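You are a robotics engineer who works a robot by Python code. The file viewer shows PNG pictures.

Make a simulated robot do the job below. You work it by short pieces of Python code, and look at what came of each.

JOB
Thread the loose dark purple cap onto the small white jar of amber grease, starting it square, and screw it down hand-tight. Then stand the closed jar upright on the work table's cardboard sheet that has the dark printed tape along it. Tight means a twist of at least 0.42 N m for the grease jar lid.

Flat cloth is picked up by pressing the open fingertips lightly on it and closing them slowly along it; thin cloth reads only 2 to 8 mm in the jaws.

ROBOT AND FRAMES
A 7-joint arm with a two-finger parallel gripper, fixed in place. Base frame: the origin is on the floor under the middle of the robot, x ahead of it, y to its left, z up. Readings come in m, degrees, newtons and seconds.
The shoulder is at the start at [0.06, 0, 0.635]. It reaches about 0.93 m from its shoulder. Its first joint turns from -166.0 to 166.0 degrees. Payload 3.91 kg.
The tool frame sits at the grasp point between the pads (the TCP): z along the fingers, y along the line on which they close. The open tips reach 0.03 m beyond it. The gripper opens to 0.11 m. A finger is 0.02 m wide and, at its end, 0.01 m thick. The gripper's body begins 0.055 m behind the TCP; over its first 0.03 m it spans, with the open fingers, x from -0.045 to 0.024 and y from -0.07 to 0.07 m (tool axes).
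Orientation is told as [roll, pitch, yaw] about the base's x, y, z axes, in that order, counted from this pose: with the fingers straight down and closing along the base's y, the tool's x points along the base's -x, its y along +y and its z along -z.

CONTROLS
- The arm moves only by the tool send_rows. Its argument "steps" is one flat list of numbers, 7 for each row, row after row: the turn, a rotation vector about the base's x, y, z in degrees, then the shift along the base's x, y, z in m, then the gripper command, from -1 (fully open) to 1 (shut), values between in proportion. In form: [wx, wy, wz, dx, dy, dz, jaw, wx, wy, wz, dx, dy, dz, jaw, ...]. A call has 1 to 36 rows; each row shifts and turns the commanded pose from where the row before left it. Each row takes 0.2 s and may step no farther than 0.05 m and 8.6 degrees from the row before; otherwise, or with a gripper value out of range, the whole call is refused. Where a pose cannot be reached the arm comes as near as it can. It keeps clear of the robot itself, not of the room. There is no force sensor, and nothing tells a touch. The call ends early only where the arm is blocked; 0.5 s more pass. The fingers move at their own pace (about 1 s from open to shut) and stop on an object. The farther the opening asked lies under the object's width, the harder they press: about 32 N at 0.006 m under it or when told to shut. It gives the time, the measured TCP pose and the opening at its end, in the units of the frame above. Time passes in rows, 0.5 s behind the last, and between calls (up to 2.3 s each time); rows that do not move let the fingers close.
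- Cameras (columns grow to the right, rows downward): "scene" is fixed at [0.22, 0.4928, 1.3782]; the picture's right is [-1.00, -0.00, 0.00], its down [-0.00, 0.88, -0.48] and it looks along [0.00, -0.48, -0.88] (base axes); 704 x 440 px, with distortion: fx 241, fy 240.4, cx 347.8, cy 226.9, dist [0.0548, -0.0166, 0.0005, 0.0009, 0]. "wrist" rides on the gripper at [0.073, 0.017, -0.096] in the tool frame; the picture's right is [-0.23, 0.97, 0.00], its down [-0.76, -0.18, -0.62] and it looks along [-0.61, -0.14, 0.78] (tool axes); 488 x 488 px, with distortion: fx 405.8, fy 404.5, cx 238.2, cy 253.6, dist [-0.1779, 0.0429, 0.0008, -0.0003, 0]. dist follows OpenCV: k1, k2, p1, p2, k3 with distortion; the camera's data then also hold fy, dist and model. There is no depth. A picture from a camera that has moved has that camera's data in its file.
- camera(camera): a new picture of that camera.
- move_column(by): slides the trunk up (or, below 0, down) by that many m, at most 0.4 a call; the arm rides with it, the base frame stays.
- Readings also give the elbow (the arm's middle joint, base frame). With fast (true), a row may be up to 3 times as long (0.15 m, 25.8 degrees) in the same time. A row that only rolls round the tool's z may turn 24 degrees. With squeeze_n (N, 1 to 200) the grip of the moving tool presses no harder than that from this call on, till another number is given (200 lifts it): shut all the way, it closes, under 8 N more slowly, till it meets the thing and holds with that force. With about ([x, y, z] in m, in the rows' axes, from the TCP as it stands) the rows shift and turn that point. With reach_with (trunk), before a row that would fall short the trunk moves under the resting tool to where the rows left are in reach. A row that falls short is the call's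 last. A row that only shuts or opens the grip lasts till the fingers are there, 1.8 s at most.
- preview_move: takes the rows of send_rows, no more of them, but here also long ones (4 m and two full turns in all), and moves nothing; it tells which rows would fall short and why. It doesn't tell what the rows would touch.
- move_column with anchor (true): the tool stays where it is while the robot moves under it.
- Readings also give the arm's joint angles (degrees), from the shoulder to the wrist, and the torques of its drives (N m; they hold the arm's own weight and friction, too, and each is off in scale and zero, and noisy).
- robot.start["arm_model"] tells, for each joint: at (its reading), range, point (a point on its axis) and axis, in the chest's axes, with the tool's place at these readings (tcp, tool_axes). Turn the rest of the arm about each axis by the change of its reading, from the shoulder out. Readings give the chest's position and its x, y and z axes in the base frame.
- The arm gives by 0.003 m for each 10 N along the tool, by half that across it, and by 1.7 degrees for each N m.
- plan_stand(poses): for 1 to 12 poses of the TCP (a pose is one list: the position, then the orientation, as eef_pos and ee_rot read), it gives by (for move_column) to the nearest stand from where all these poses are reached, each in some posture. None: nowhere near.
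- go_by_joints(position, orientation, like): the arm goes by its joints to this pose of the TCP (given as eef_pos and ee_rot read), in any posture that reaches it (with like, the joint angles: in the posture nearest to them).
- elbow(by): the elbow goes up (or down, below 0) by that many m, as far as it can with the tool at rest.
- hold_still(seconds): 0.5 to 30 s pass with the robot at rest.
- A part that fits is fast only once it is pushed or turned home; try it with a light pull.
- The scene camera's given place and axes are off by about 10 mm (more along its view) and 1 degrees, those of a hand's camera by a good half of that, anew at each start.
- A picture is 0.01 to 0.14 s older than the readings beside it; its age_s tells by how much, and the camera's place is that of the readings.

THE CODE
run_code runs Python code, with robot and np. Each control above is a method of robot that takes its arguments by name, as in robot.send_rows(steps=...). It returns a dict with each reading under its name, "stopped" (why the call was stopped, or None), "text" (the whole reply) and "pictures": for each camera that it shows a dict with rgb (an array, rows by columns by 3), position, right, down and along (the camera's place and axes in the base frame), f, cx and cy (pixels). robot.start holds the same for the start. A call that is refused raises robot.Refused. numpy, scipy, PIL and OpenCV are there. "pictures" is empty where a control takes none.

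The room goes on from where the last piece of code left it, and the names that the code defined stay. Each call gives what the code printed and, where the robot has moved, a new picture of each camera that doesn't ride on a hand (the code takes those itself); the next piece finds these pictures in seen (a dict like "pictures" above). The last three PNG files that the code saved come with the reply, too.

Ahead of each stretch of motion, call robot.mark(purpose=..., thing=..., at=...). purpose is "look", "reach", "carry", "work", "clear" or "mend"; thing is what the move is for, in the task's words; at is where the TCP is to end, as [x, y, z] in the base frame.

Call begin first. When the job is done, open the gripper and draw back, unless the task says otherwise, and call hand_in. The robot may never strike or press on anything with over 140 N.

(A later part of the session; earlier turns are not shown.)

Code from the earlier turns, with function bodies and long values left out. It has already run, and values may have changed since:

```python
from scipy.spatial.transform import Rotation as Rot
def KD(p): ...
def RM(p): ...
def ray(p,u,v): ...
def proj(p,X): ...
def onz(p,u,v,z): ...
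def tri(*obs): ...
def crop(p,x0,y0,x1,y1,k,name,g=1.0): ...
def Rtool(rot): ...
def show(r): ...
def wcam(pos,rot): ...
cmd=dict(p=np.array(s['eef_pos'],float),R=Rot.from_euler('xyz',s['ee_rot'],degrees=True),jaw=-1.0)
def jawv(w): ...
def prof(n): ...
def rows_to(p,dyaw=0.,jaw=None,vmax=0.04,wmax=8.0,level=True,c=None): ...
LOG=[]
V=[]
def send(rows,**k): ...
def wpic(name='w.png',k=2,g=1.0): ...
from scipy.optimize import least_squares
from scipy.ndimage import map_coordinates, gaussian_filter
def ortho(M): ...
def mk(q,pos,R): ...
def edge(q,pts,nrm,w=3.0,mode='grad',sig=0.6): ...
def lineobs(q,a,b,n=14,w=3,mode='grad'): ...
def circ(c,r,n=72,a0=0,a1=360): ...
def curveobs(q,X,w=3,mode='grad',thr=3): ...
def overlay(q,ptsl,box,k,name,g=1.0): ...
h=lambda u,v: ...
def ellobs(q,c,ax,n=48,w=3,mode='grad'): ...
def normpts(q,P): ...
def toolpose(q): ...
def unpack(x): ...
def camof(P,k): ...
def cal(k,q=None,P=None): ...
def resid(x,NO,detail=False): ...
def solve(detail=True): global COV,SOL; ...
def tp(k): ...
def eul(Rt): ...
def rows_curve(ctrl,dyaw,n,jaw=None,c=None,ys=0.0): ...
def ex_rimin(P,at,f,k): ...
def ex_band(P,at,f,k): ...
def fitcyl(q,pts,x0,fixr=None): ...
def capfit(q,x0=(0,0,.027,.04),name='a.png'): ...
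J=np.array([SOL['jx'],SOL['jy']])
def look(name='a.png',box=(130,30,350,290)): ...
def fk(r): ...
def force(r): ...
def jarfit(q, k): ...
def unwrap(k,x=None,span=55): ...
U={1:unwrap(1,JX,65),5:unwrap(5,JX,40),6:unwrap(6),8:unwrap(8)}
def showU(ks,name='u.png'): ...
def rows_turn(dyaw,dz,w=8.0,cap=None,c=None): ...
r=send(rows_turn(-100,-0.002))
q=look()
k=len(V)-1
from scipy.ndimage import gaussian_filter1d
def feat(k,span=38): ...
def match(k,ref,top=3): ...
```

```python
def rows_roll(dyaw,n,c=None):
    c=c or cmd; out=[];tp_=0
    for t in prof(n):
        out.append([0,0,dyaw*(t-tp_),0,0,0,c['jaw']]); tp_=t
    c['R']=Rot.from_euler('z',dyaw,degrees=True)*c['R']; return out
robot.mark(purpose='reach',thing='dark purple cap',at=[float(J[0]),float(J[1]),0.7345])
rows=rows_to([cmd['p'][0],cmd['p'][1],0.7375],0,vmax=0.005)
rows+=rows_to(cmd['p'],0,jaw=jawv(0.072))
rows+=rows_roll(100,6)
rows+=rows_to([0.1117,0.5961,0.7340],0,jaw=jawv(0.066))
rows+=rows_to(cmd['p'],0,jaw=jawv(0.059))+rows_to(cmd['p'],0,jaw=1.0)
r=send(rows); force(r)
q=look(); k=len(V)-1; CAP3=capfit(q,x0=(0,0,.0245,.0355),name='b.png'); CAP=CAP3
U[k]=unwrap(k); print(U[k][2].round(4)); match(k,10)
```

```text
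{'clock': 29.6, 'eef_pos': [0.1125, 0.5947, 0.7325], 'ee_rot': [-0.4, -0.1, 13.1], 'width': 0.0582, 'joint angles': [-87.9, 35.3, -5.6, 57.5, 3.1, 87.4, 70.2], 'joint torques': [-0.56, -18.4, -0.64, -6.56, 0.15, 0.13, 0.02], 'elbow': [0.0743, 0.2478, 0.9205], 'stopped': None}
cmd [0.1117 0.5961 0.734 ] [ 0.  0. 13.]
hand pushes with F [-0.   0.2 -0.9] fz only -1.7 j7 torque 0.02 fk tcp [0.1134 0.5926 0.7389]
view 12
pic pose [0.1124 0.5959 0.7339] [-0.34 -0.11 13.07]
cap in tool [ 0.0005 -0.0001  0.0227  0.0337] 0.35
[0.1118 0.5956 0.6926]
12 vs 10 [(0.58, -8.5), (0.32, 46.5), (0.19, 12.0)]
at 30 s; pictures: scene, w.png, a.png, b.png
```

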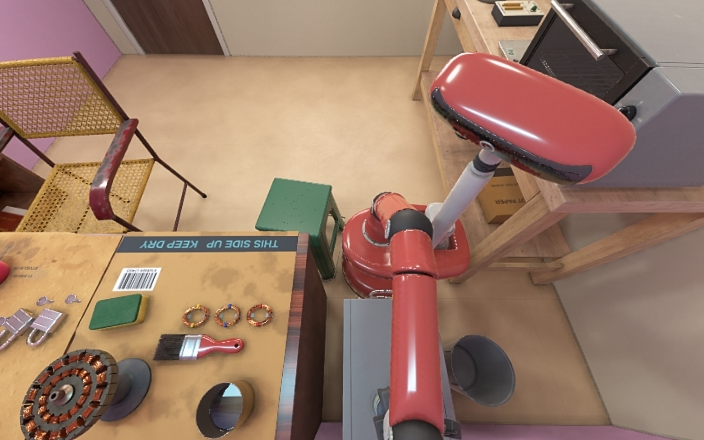

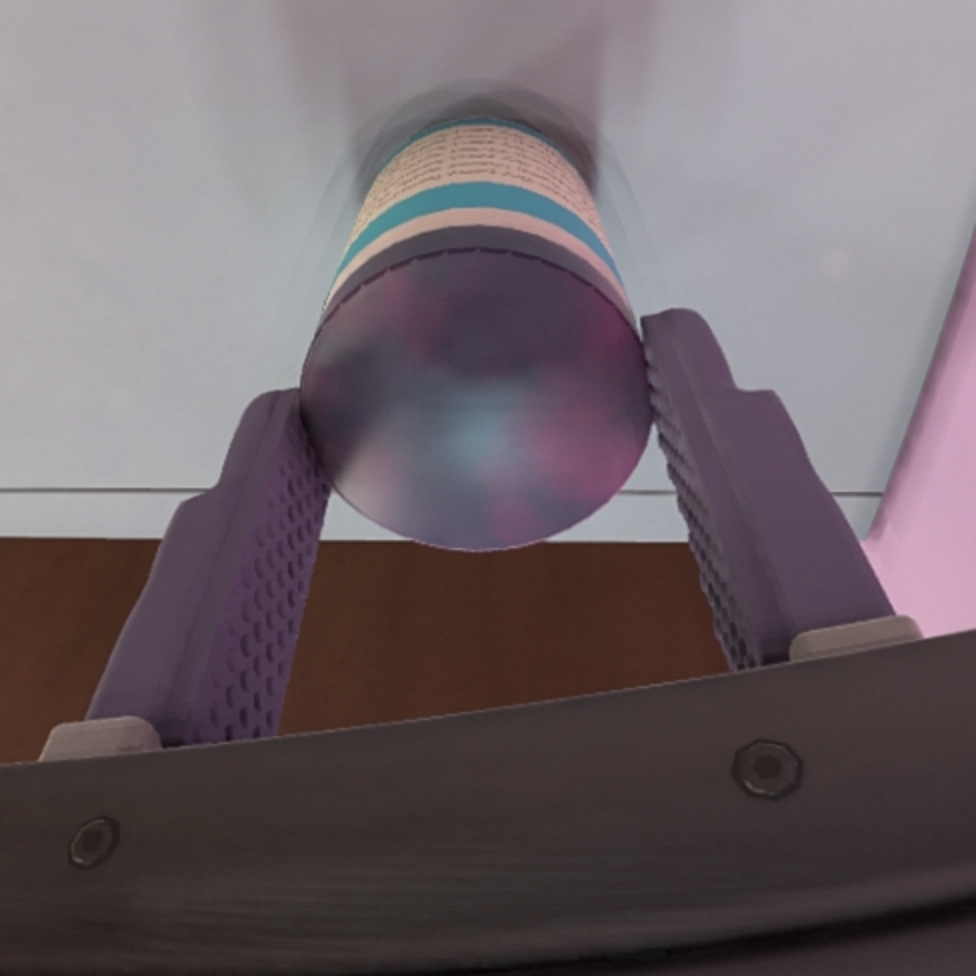

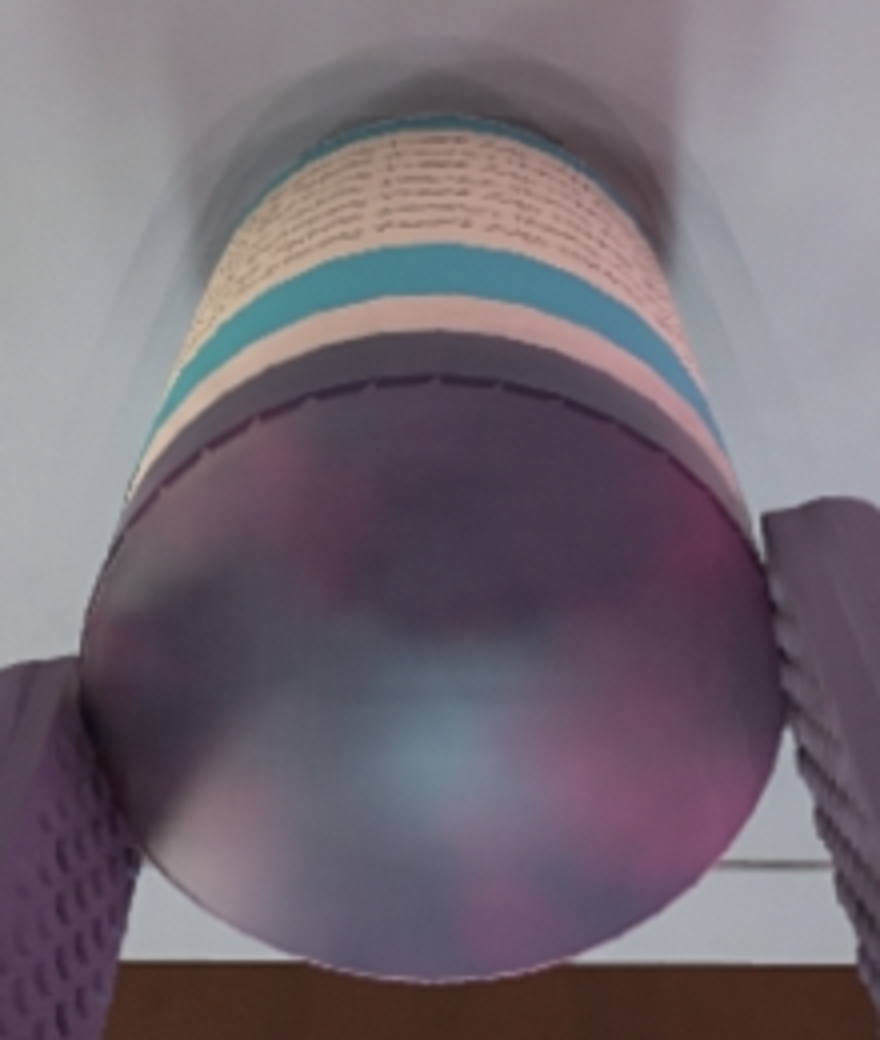

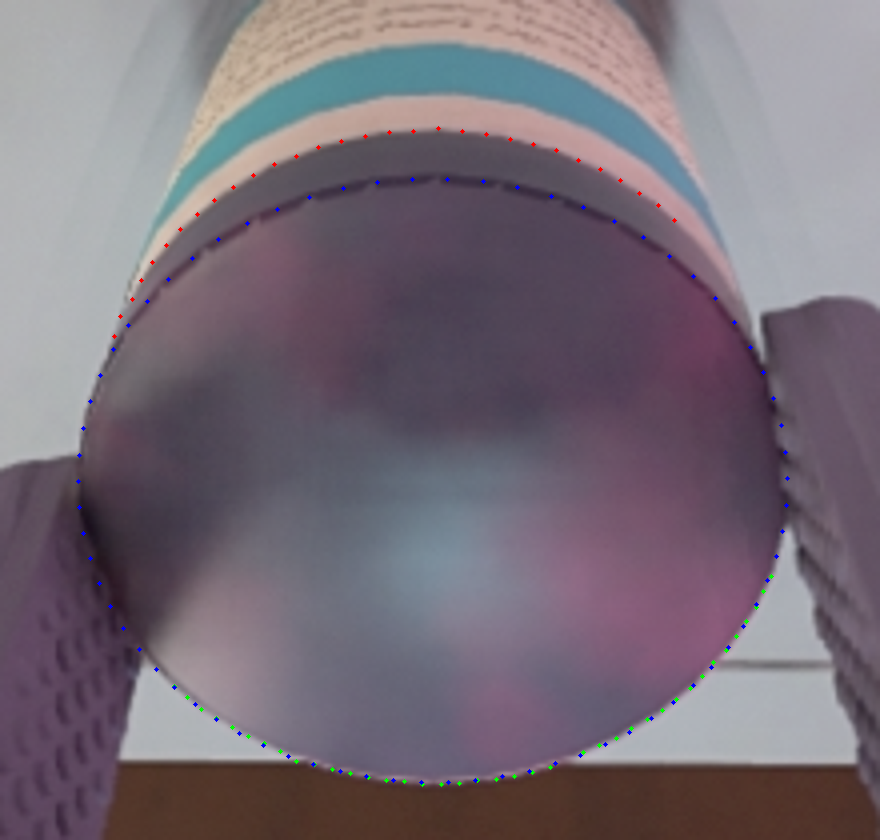

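```python
robot.mark(purpose='work',thing='dark purple cap',at=[float(J[0]),float(J[1]),0.733])
r=send(rows_to(cmd['p']+[0,0,-0.020],0,vmax=0.005)); force(r)
q=look(); k=len(V)-1; CAP3=capfit(q,x0=CAP,name='b.png')
U[k]=unwrap(k); print(U[k][2].round(4)); match(k,12)
```

```text
{'clock': 31.1, 'eef_pos': [0.1124, 0.5945, 0.7323], 'ee_rot': [0.0, -0.3, 13.0], 'width': 0.0582, 'joint angles': [-87.8, 35.8, -5.5, 57.2, 3.0, 87.1, 70.2], 'joint torques': [-1.14, 5.28, 0.74, 8.1, 0.42, -0.17, -0.04], 'elbow': [0.0746, 0.2493, 0.9133], 'stopped': None}
cmd [0.1117 0.5961 0.714 ] [ 0.  0. 13.]
hand pushes with F [ -1.    1.5 -42.4] fz only -42.1 j7 torque -0.04 fk tcp [0.1134 0.5928 0.7347]
view 13
pic pose [0.1124 0.5964 0.7336] [-0.05 -0.26 13.05]
cap in tool [ 0.0004 -0.0001  0.0227  0.034 ] 0.5
[0.1117 0.5963 0.6926]
13 vs 12 [(0.75, 0.0), (0.26, 21.0), (0.35, 55.0)]
at 31 s; pictures: scene, w.png, a.png, b.png
```

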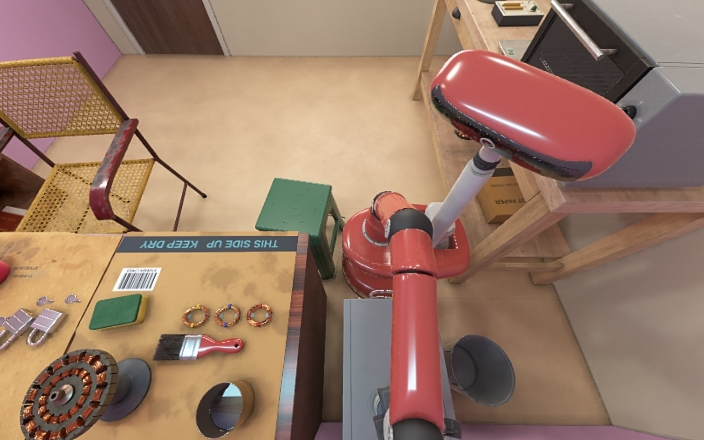

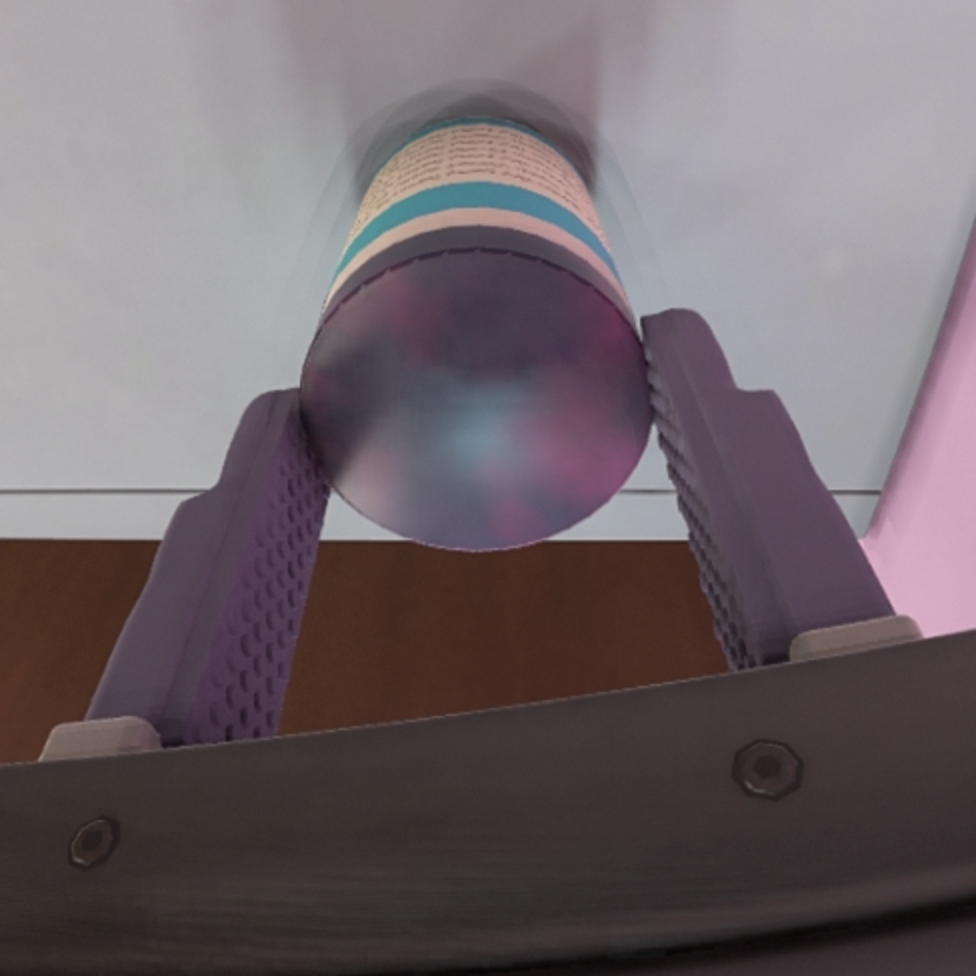

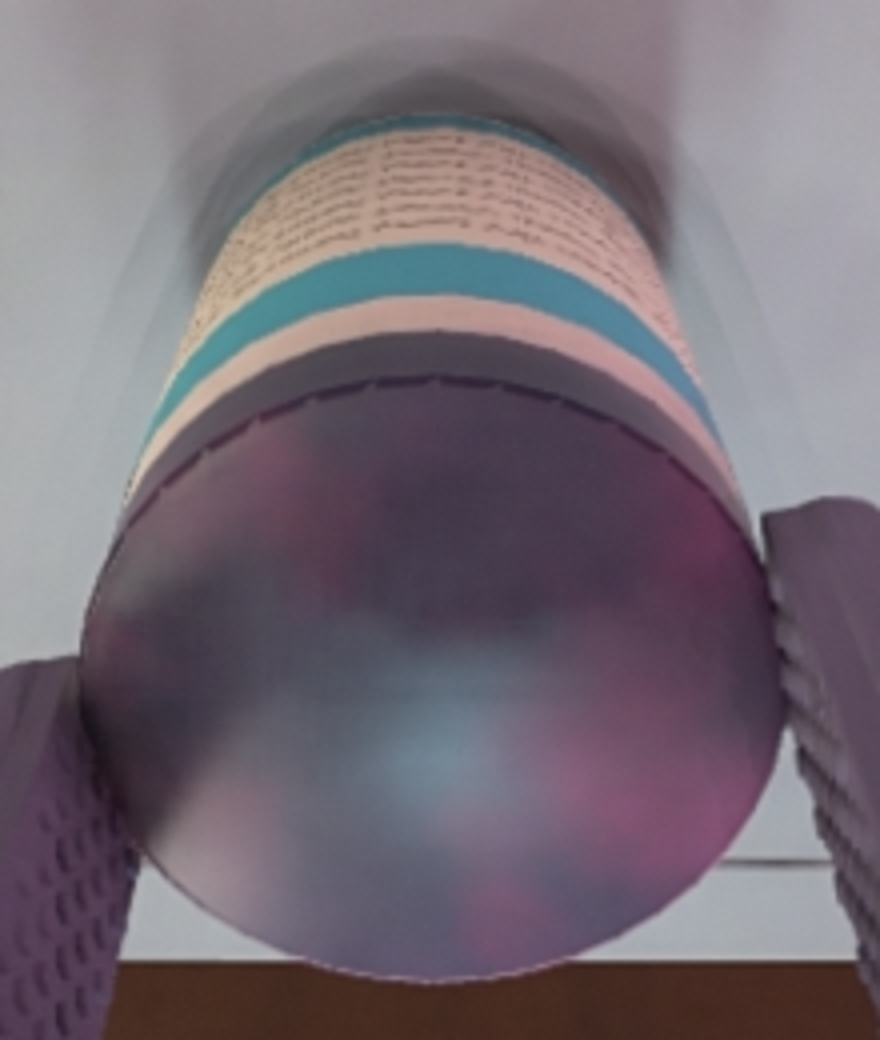

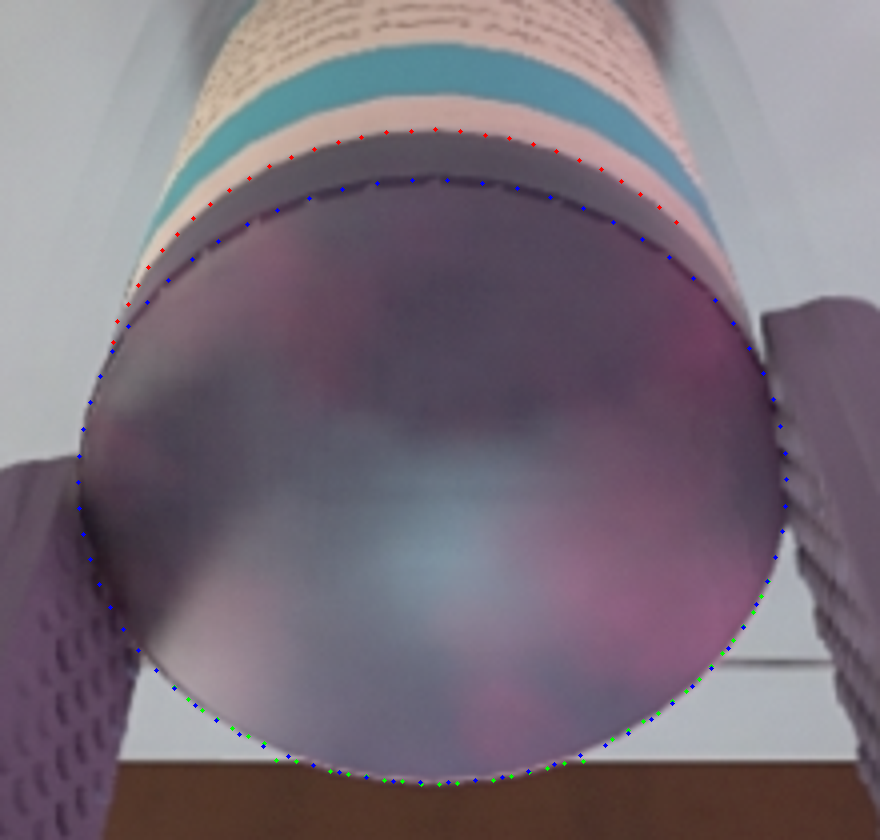

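```python
rows=rows_to(cmd['p']+[0,0,-0.004],0,vmax=0.004)+rows_turn(-20,-0.0002,w=4)
r=send(rows); force(r); print(r['chest position'],r['trunk travel left (down, up)'])
q=look(); k=len(V)-1; CAP3=capfit(q,x0=CAP,name='b.png')
U[k]=unwrap(k); print(U[k][2].round(4)); match(k,13)
```

```text
{'clock': 33.0, 'eef_pos': [0.1118, 0.5939, 0.7321], 'ee_rot': [1.1, -0.1, -6.1], 'width': 0.0582, 'joint angles': [-89.7, 35.0, -8.9, 58.9, 5.2, 85.4, 88.2], 'joint torques': [-0.8, 7.38, 0.08, 8.89, 0.2, -0.06, 0.37], 'elbow': [0.0656, 0.2484, 0.9203], 'stopped': None}
cmd [0.1117 0.5959 0.7098] [ 0.  0. -7.]
hand pushes with F [ -0.3   1.8 -44.9] fz only -45.3 j7 torque 0.37 fk tcp [0.1119 0.5917 0.7339]
[-0.0006, 0.0004, 0.6355] [-0.19, 0.0]
view 14
pic pose [0.1139 0.5942 0.7332] [ 1.05 -0.11 -6.02]
cap in tool [ 0.     -0.0004  0.0224  0.0345] 0.55
[0.1134 0.5947 0.6926]
14 vs 13 [(0.63, -13.0), (0.29, -34.0), (0.23, -46.0)]
at 33 s; pictures: scene, w.png, a.png, b.png
```

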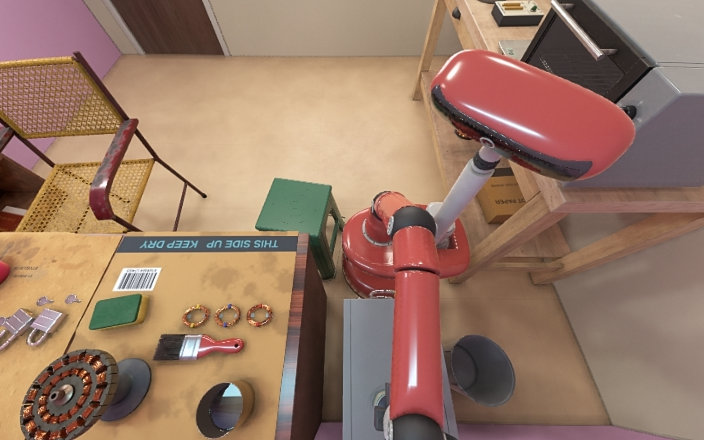

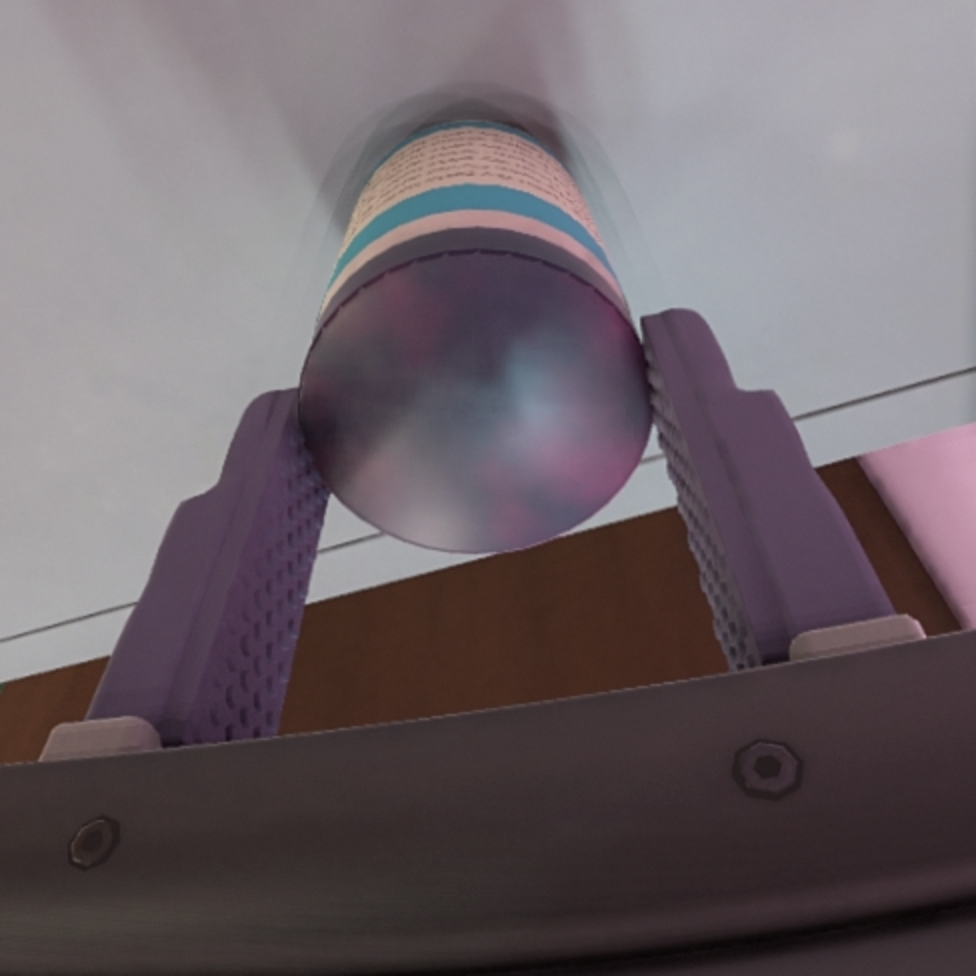

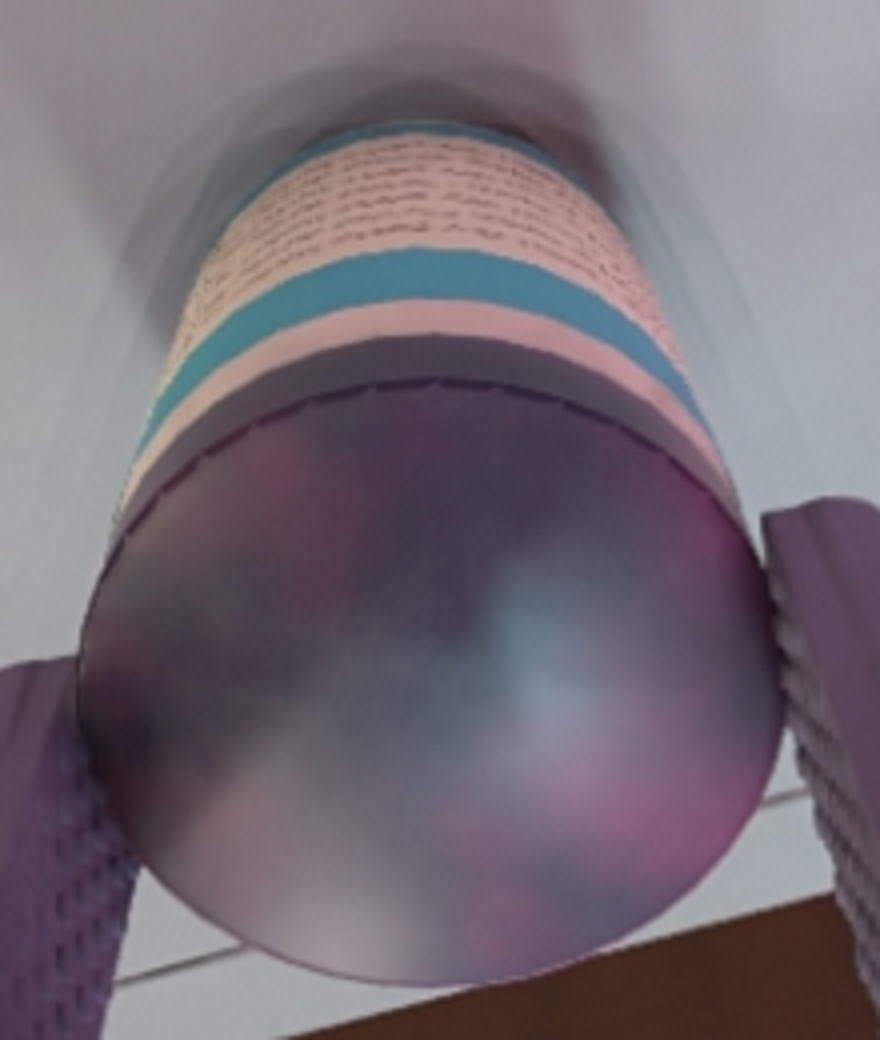

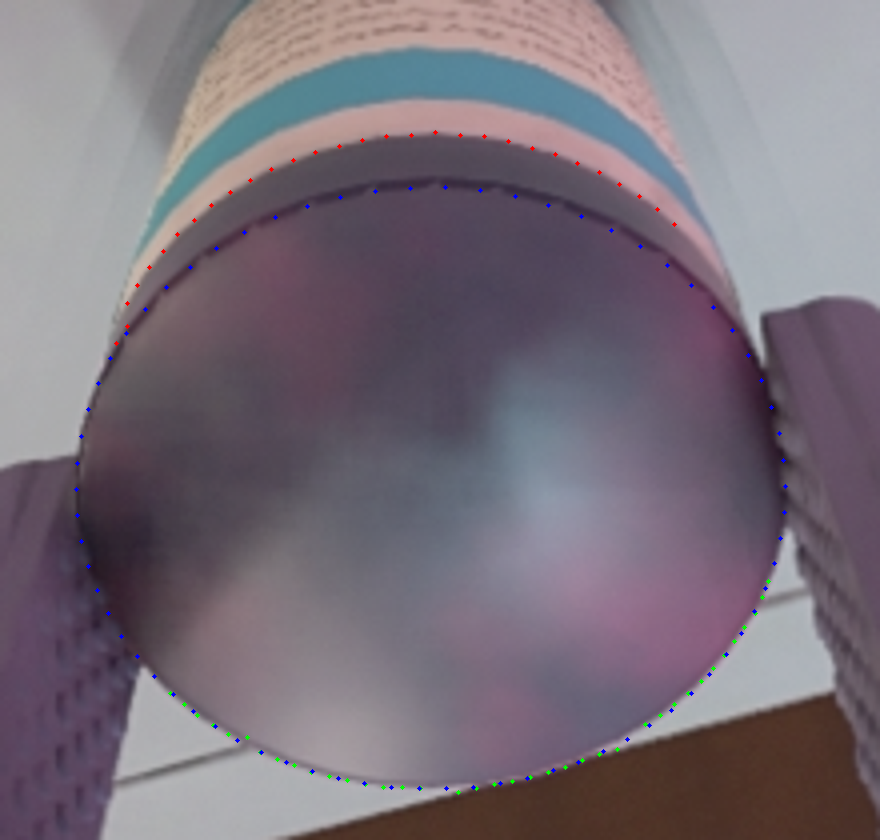

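```python
def torq(n=4):
    T=[]
    for i in range(n):
        r=robot.hold_still(seconds=0.5); T.append(r['joint torques'])
    T=np.array(T); print('j7',T[:,6],'mean',T.mean(0).round(2)); show(r); rr=dict(r); rr['joint torques']=T.mean(0).round(3); force(rr); print(r['chest position'],r['chest axes']); return r
r=torq(4)
print([ (x['joint torques'][6]) for x in LOG])
q=look(); CAP3=capfit(q,x0=CAP,name='b.png')
```

```text
j7 [0.34 0.27 0.24 0.22] mean [-0.72  7.45  0.32  8.48  0.25  0.    0.27]
{'clock': 35.0, 'eef_pos': [0.1118, 0.5939, 0.7321], 'ee_rot': [1.1, -0.1, -6.4], 'width': 0.0582, 'joint angles': [-89.7, 35.0, -9.0, 58.9, 5.2, 85.4, 88.5], 'joint torques': [-0.7, 7.26, 0.61, 8.21, 0.21, 0.01, 0.22], 'elbow': [0.0656, 0.2484, 0.9203], 'stopped': None}
hand pushes with F [ -0.4   1.7 -44.3] fz only -45.1 j7 torque 0.268 fk tcp [0.1127 0.5917 0.7339]
[-0.0006, 0.0004, 0.6355] [[1.0, 0.0, 0.0011], [0.0, 1.0, 0.0006], [-0.0011, -0.0006, 1.0]]
[0.05, 0.0, 0.01, 0.01, 0.05, -0.03, -0.09, -0.02, 0.08, 0.06, 0.22, 0.02, -0.04, 0.37]
view 15
pic pose [0.1123 0.5936 0.7342] [ 1.05 -0.14 -6.5 ]
cap in tool [ 0.     -0.0004  0.0223  0.0345] 0.48
at 35 s; pictures: scene, w.png, a.png, b.png
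```

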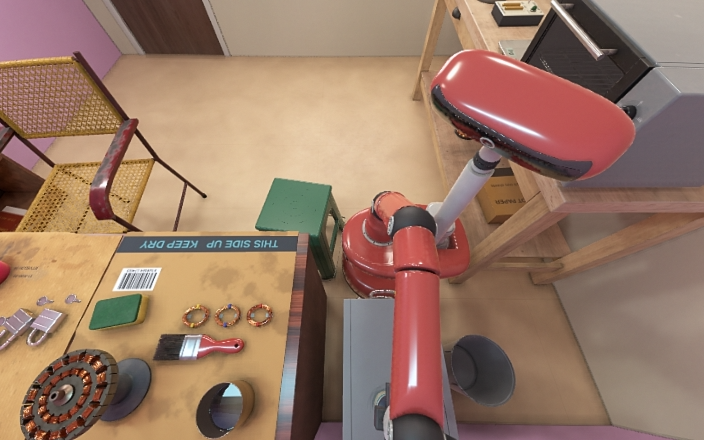

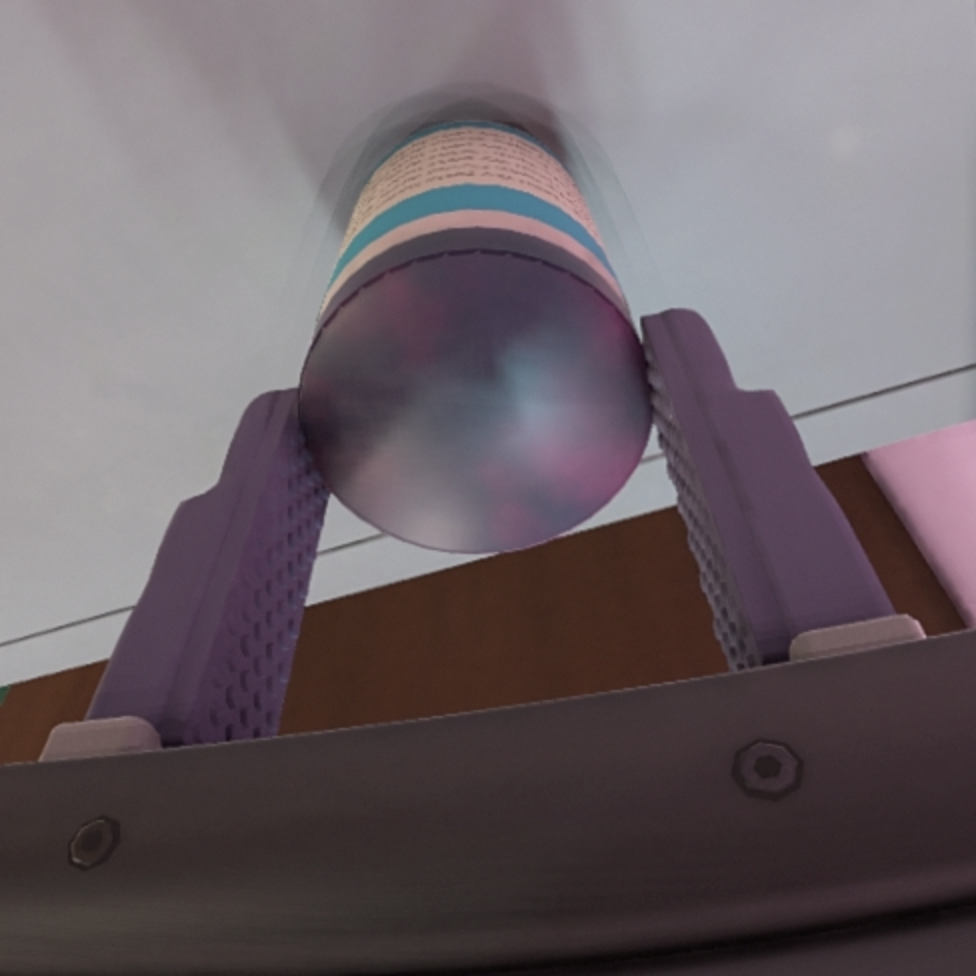

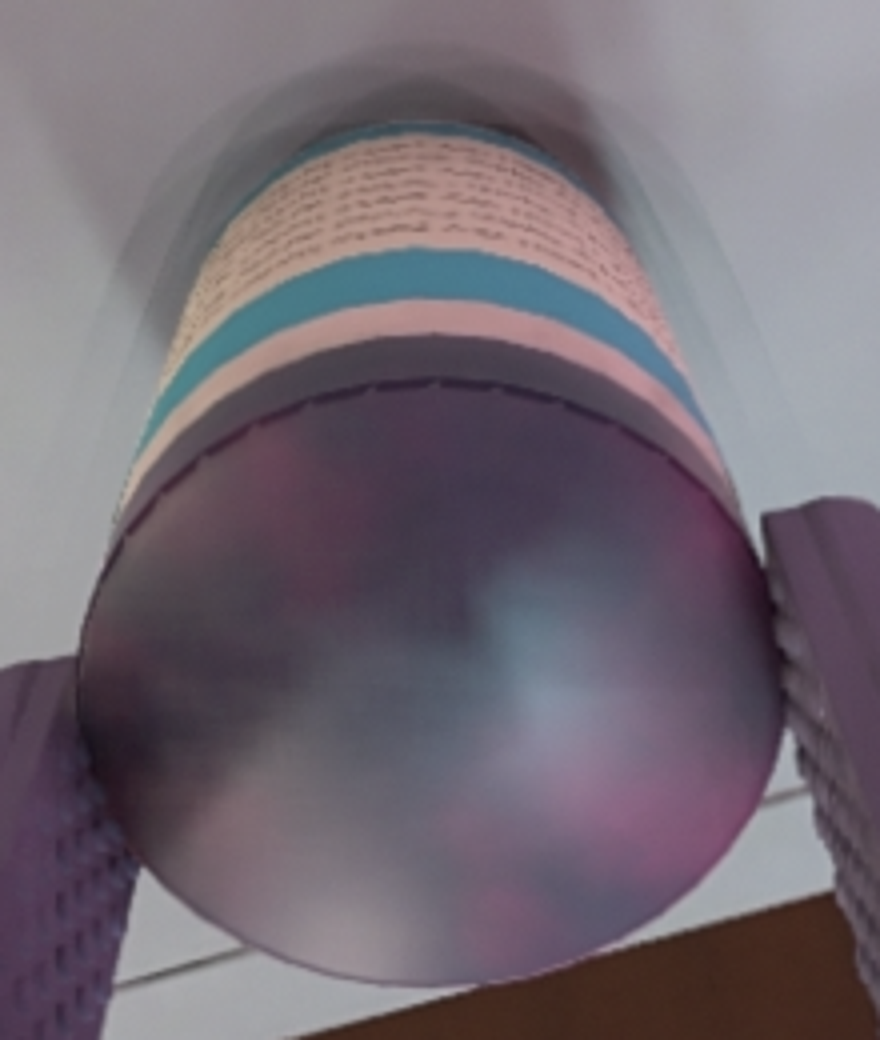

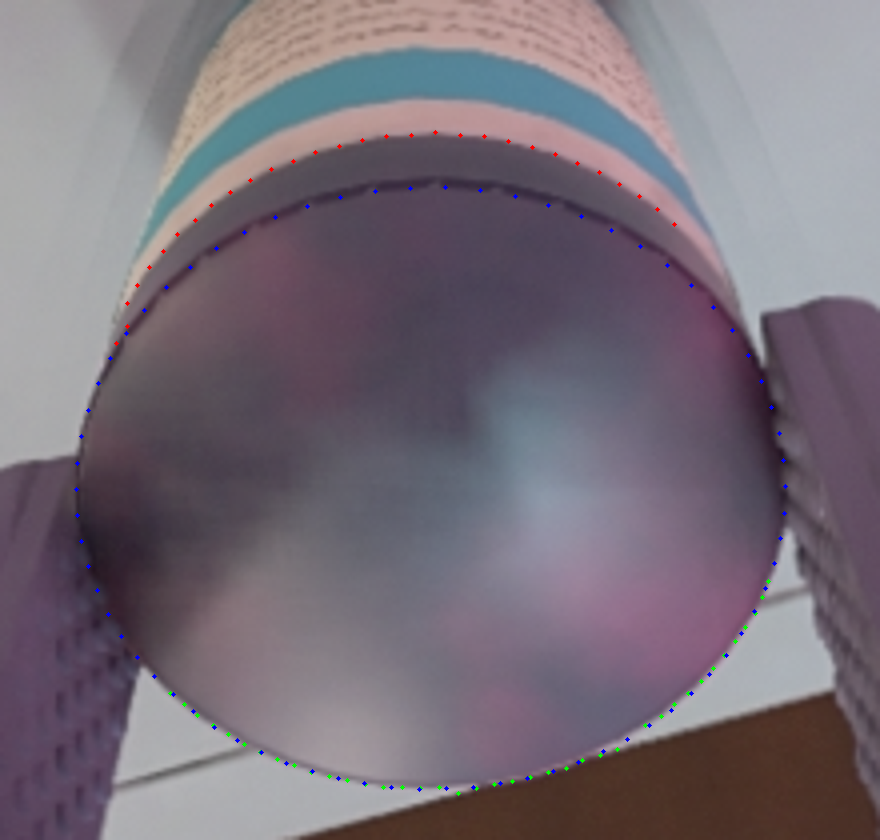

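```python
def rows_press(dz,droll,n):
    out=[]
    for i in range(n): out.append([droll/n,0,0,0,0,dz/n,cmd['jaw']])
    cmd['p']=cmd['p']+[0,0,dz]; cmd['R']=Rot.from_euler('x',droll,degrees=True)*cmd['R']; return out
def rows_twist(dyaw,w):
    # about the tool's own axis, so that the lean that makes up for the arm's give stays as it is
    n=int(np.ceil(abs(dyaw)/w)); Rz=Rot.from_euler('z',dyaw/n,degrees=True); out=[]
    for i in range(n):
        Rn=cmd['R']*Rz; out.append(list((Rn*cmd['R'].inv()).as_rotvec(degrees=True))+[0,0,0,cmd['jaw']]); cmd['R']=Rn
    return out
rows=rows_press(-0.008,-0.4,3)+rows_twist(-15,3.75)
r=send(rows); force(r); print(r['chest position'])
q=look(); k=len(V)-1; CAP3=capfit(q,x0=CAP3,name='b.png')
U[k]=unwrap(k); print(U[k][2].round(4)); match(k,14); match(k,13)
```

```text
{'clock': 37.0, 'eef_pos': [0.1112, 0.5935, 0.7256], 'ee_rot': [0.6, -0.1, -21.2], 'width': 0.0586, 'joint angles': [-91.2, 35.8, -11.7, 58.9, 6.8, 85.6, 102.3], 'joint torques': [0.26, 9.64, -0.06, 9.92, 0.03, -0.17, 0.34], 'elbow': [0.0612, 0.2488, 0.9185], 'stopped': None}
cmd [0.1117 0.5959 0.7018] [ -0.37  -0.15 -22.  ]
hand pushes with F [  1.1   1.7 -48.4] fz only -49.0 j7 torque 0.34 fk tcp [0.1111 0.5919 0.7284]
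[-0.0011, -0.0001, 0.6367]
view 16
pic pose [0.1131 0.5946 0.7264] [  0.54  -0.09 -21.05]
cap in tool [-0.0031 -0.0013  0.0242  0.0474] 1.87
[0.1124 0.5953 0.6926]
16 vs 14 [(0.65, -11.5), (0.26, -47.0), (0.35, -67.0)]
16 vs 13 [(0.66, -25.0), (0.3, -46.0), (0.29, -60.0)]
at 37 s; pictures: scene, w.png, a.png, b.png
```

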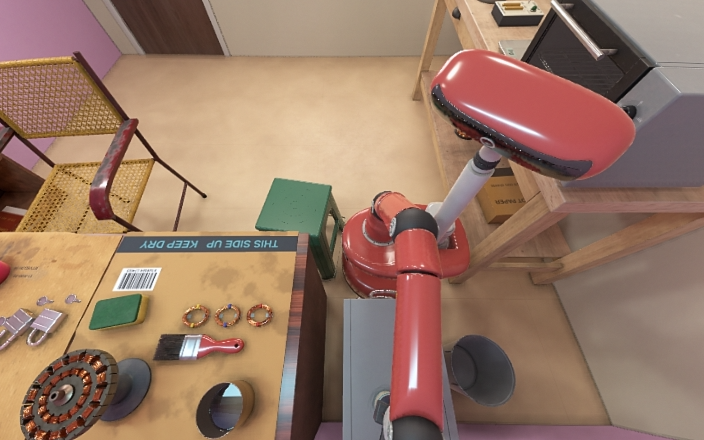

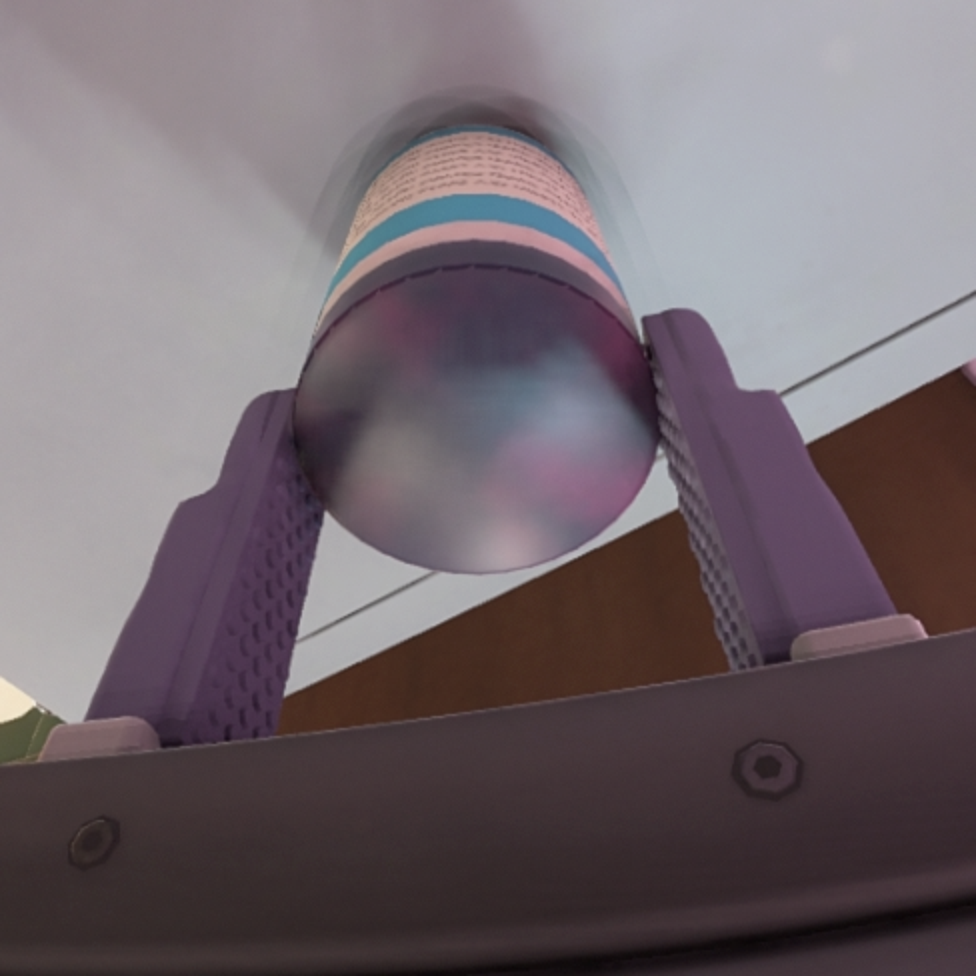

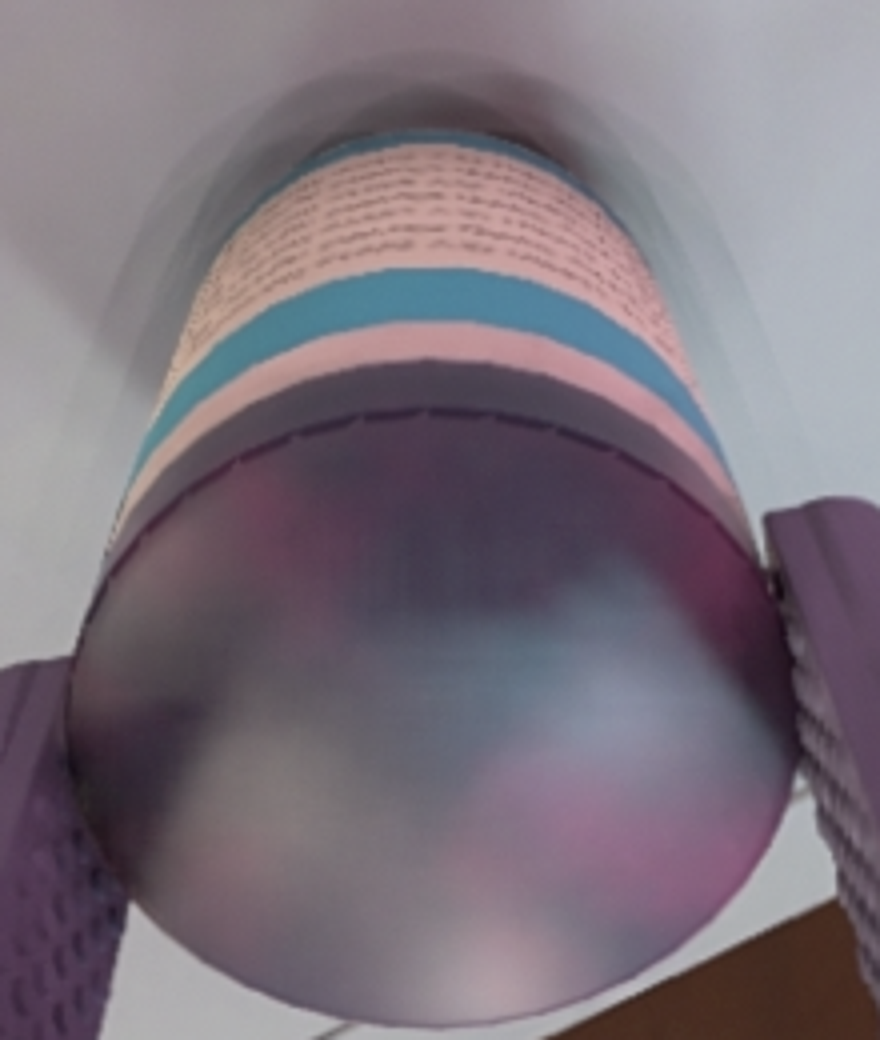

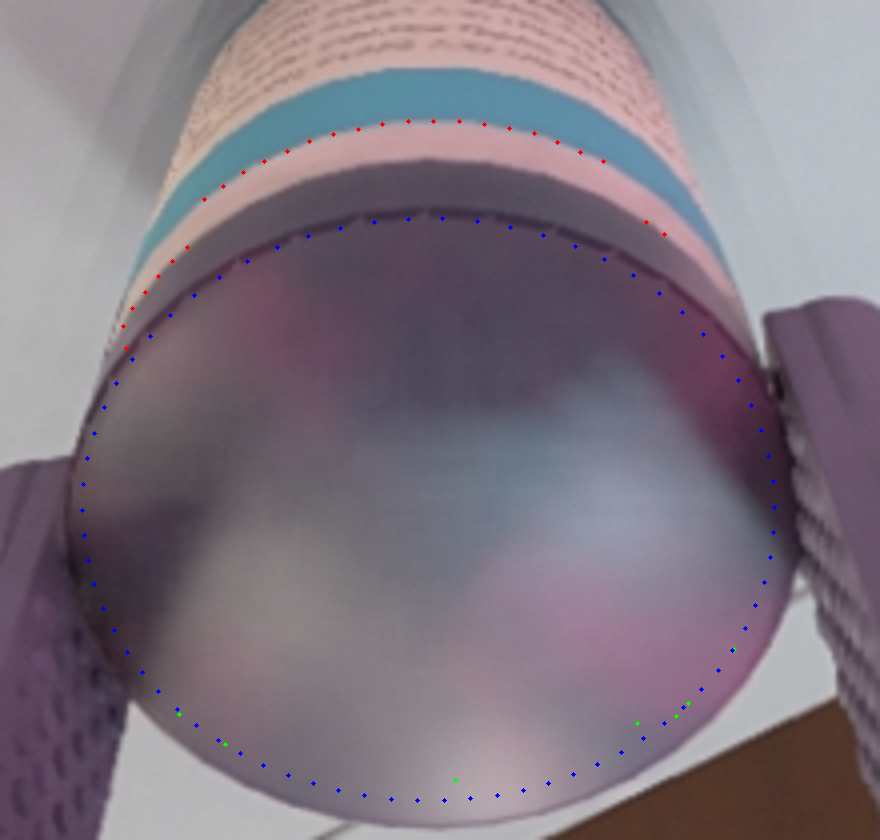

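```python
CAP3=capfit(V[16],x0=(0,0,.0165,.028),name='b.png')
robot.mark(purpose='reach',thing='dark purple cap',at=[0.112,0.596,0.742])
rows=rows_to([0.1114,0.5958,0.7268],0.6,vmax=0.012)
rows+=rows_to(cmd['p'],0,jaw=jawv(0.068))
rows+=rows_to([0.1114,0.5958,0.7465],0,vmax=0.01)
rows+=rows_to(cmd['p'],0,jaw=jawv(0.040))
r=send(rows); force(r)
q=look(); k=len(V)-1
ct=cal('t',q); t,Rt=toolpose(q)
overlay(q,[proj(ct,circ([0,0,0.036],SOL['cr'])),proj(ct,circ([0,0,0.047],SOL['cr'],30,-60,60))],(130,30,350,290),4,'a.png',.9)
```

```text
cap in tool [ 0.0003 -0.0001  0.0164  0.0276] 0.54
{'clock': 39.4, 'eef_pos': [0.1113, 0.5937, 0.7456], 'ee_rot': [-0.2, 0.1, -21.5], 'width': 0.0397, 'joint angles': [-90.8, 35.4, -11.4, 55.5, 6.8, 89.4, 102.8], 'joint torques': [-0.2, -20.04, -1.38, -6.7, 0.08, -0.04, -0.01], 'elbow': [0.0652, 0.2456, 0.9193], 'stopped': None}
cmd [0.1114 0.5958 0.7465] [  0.    0.  -21.4]
hand pushes with F [0.6 0.6 0.7] fz only 0.5 j7 torque -0.01 fk tcp [0.1117 0.5918 0.7519]
view 17
pic pose [0.1123 0.5953 0.7467] [ -0.22   0.03 -21.43]
at 39 s; pictures: scene, b.png, w.png, a.png
```

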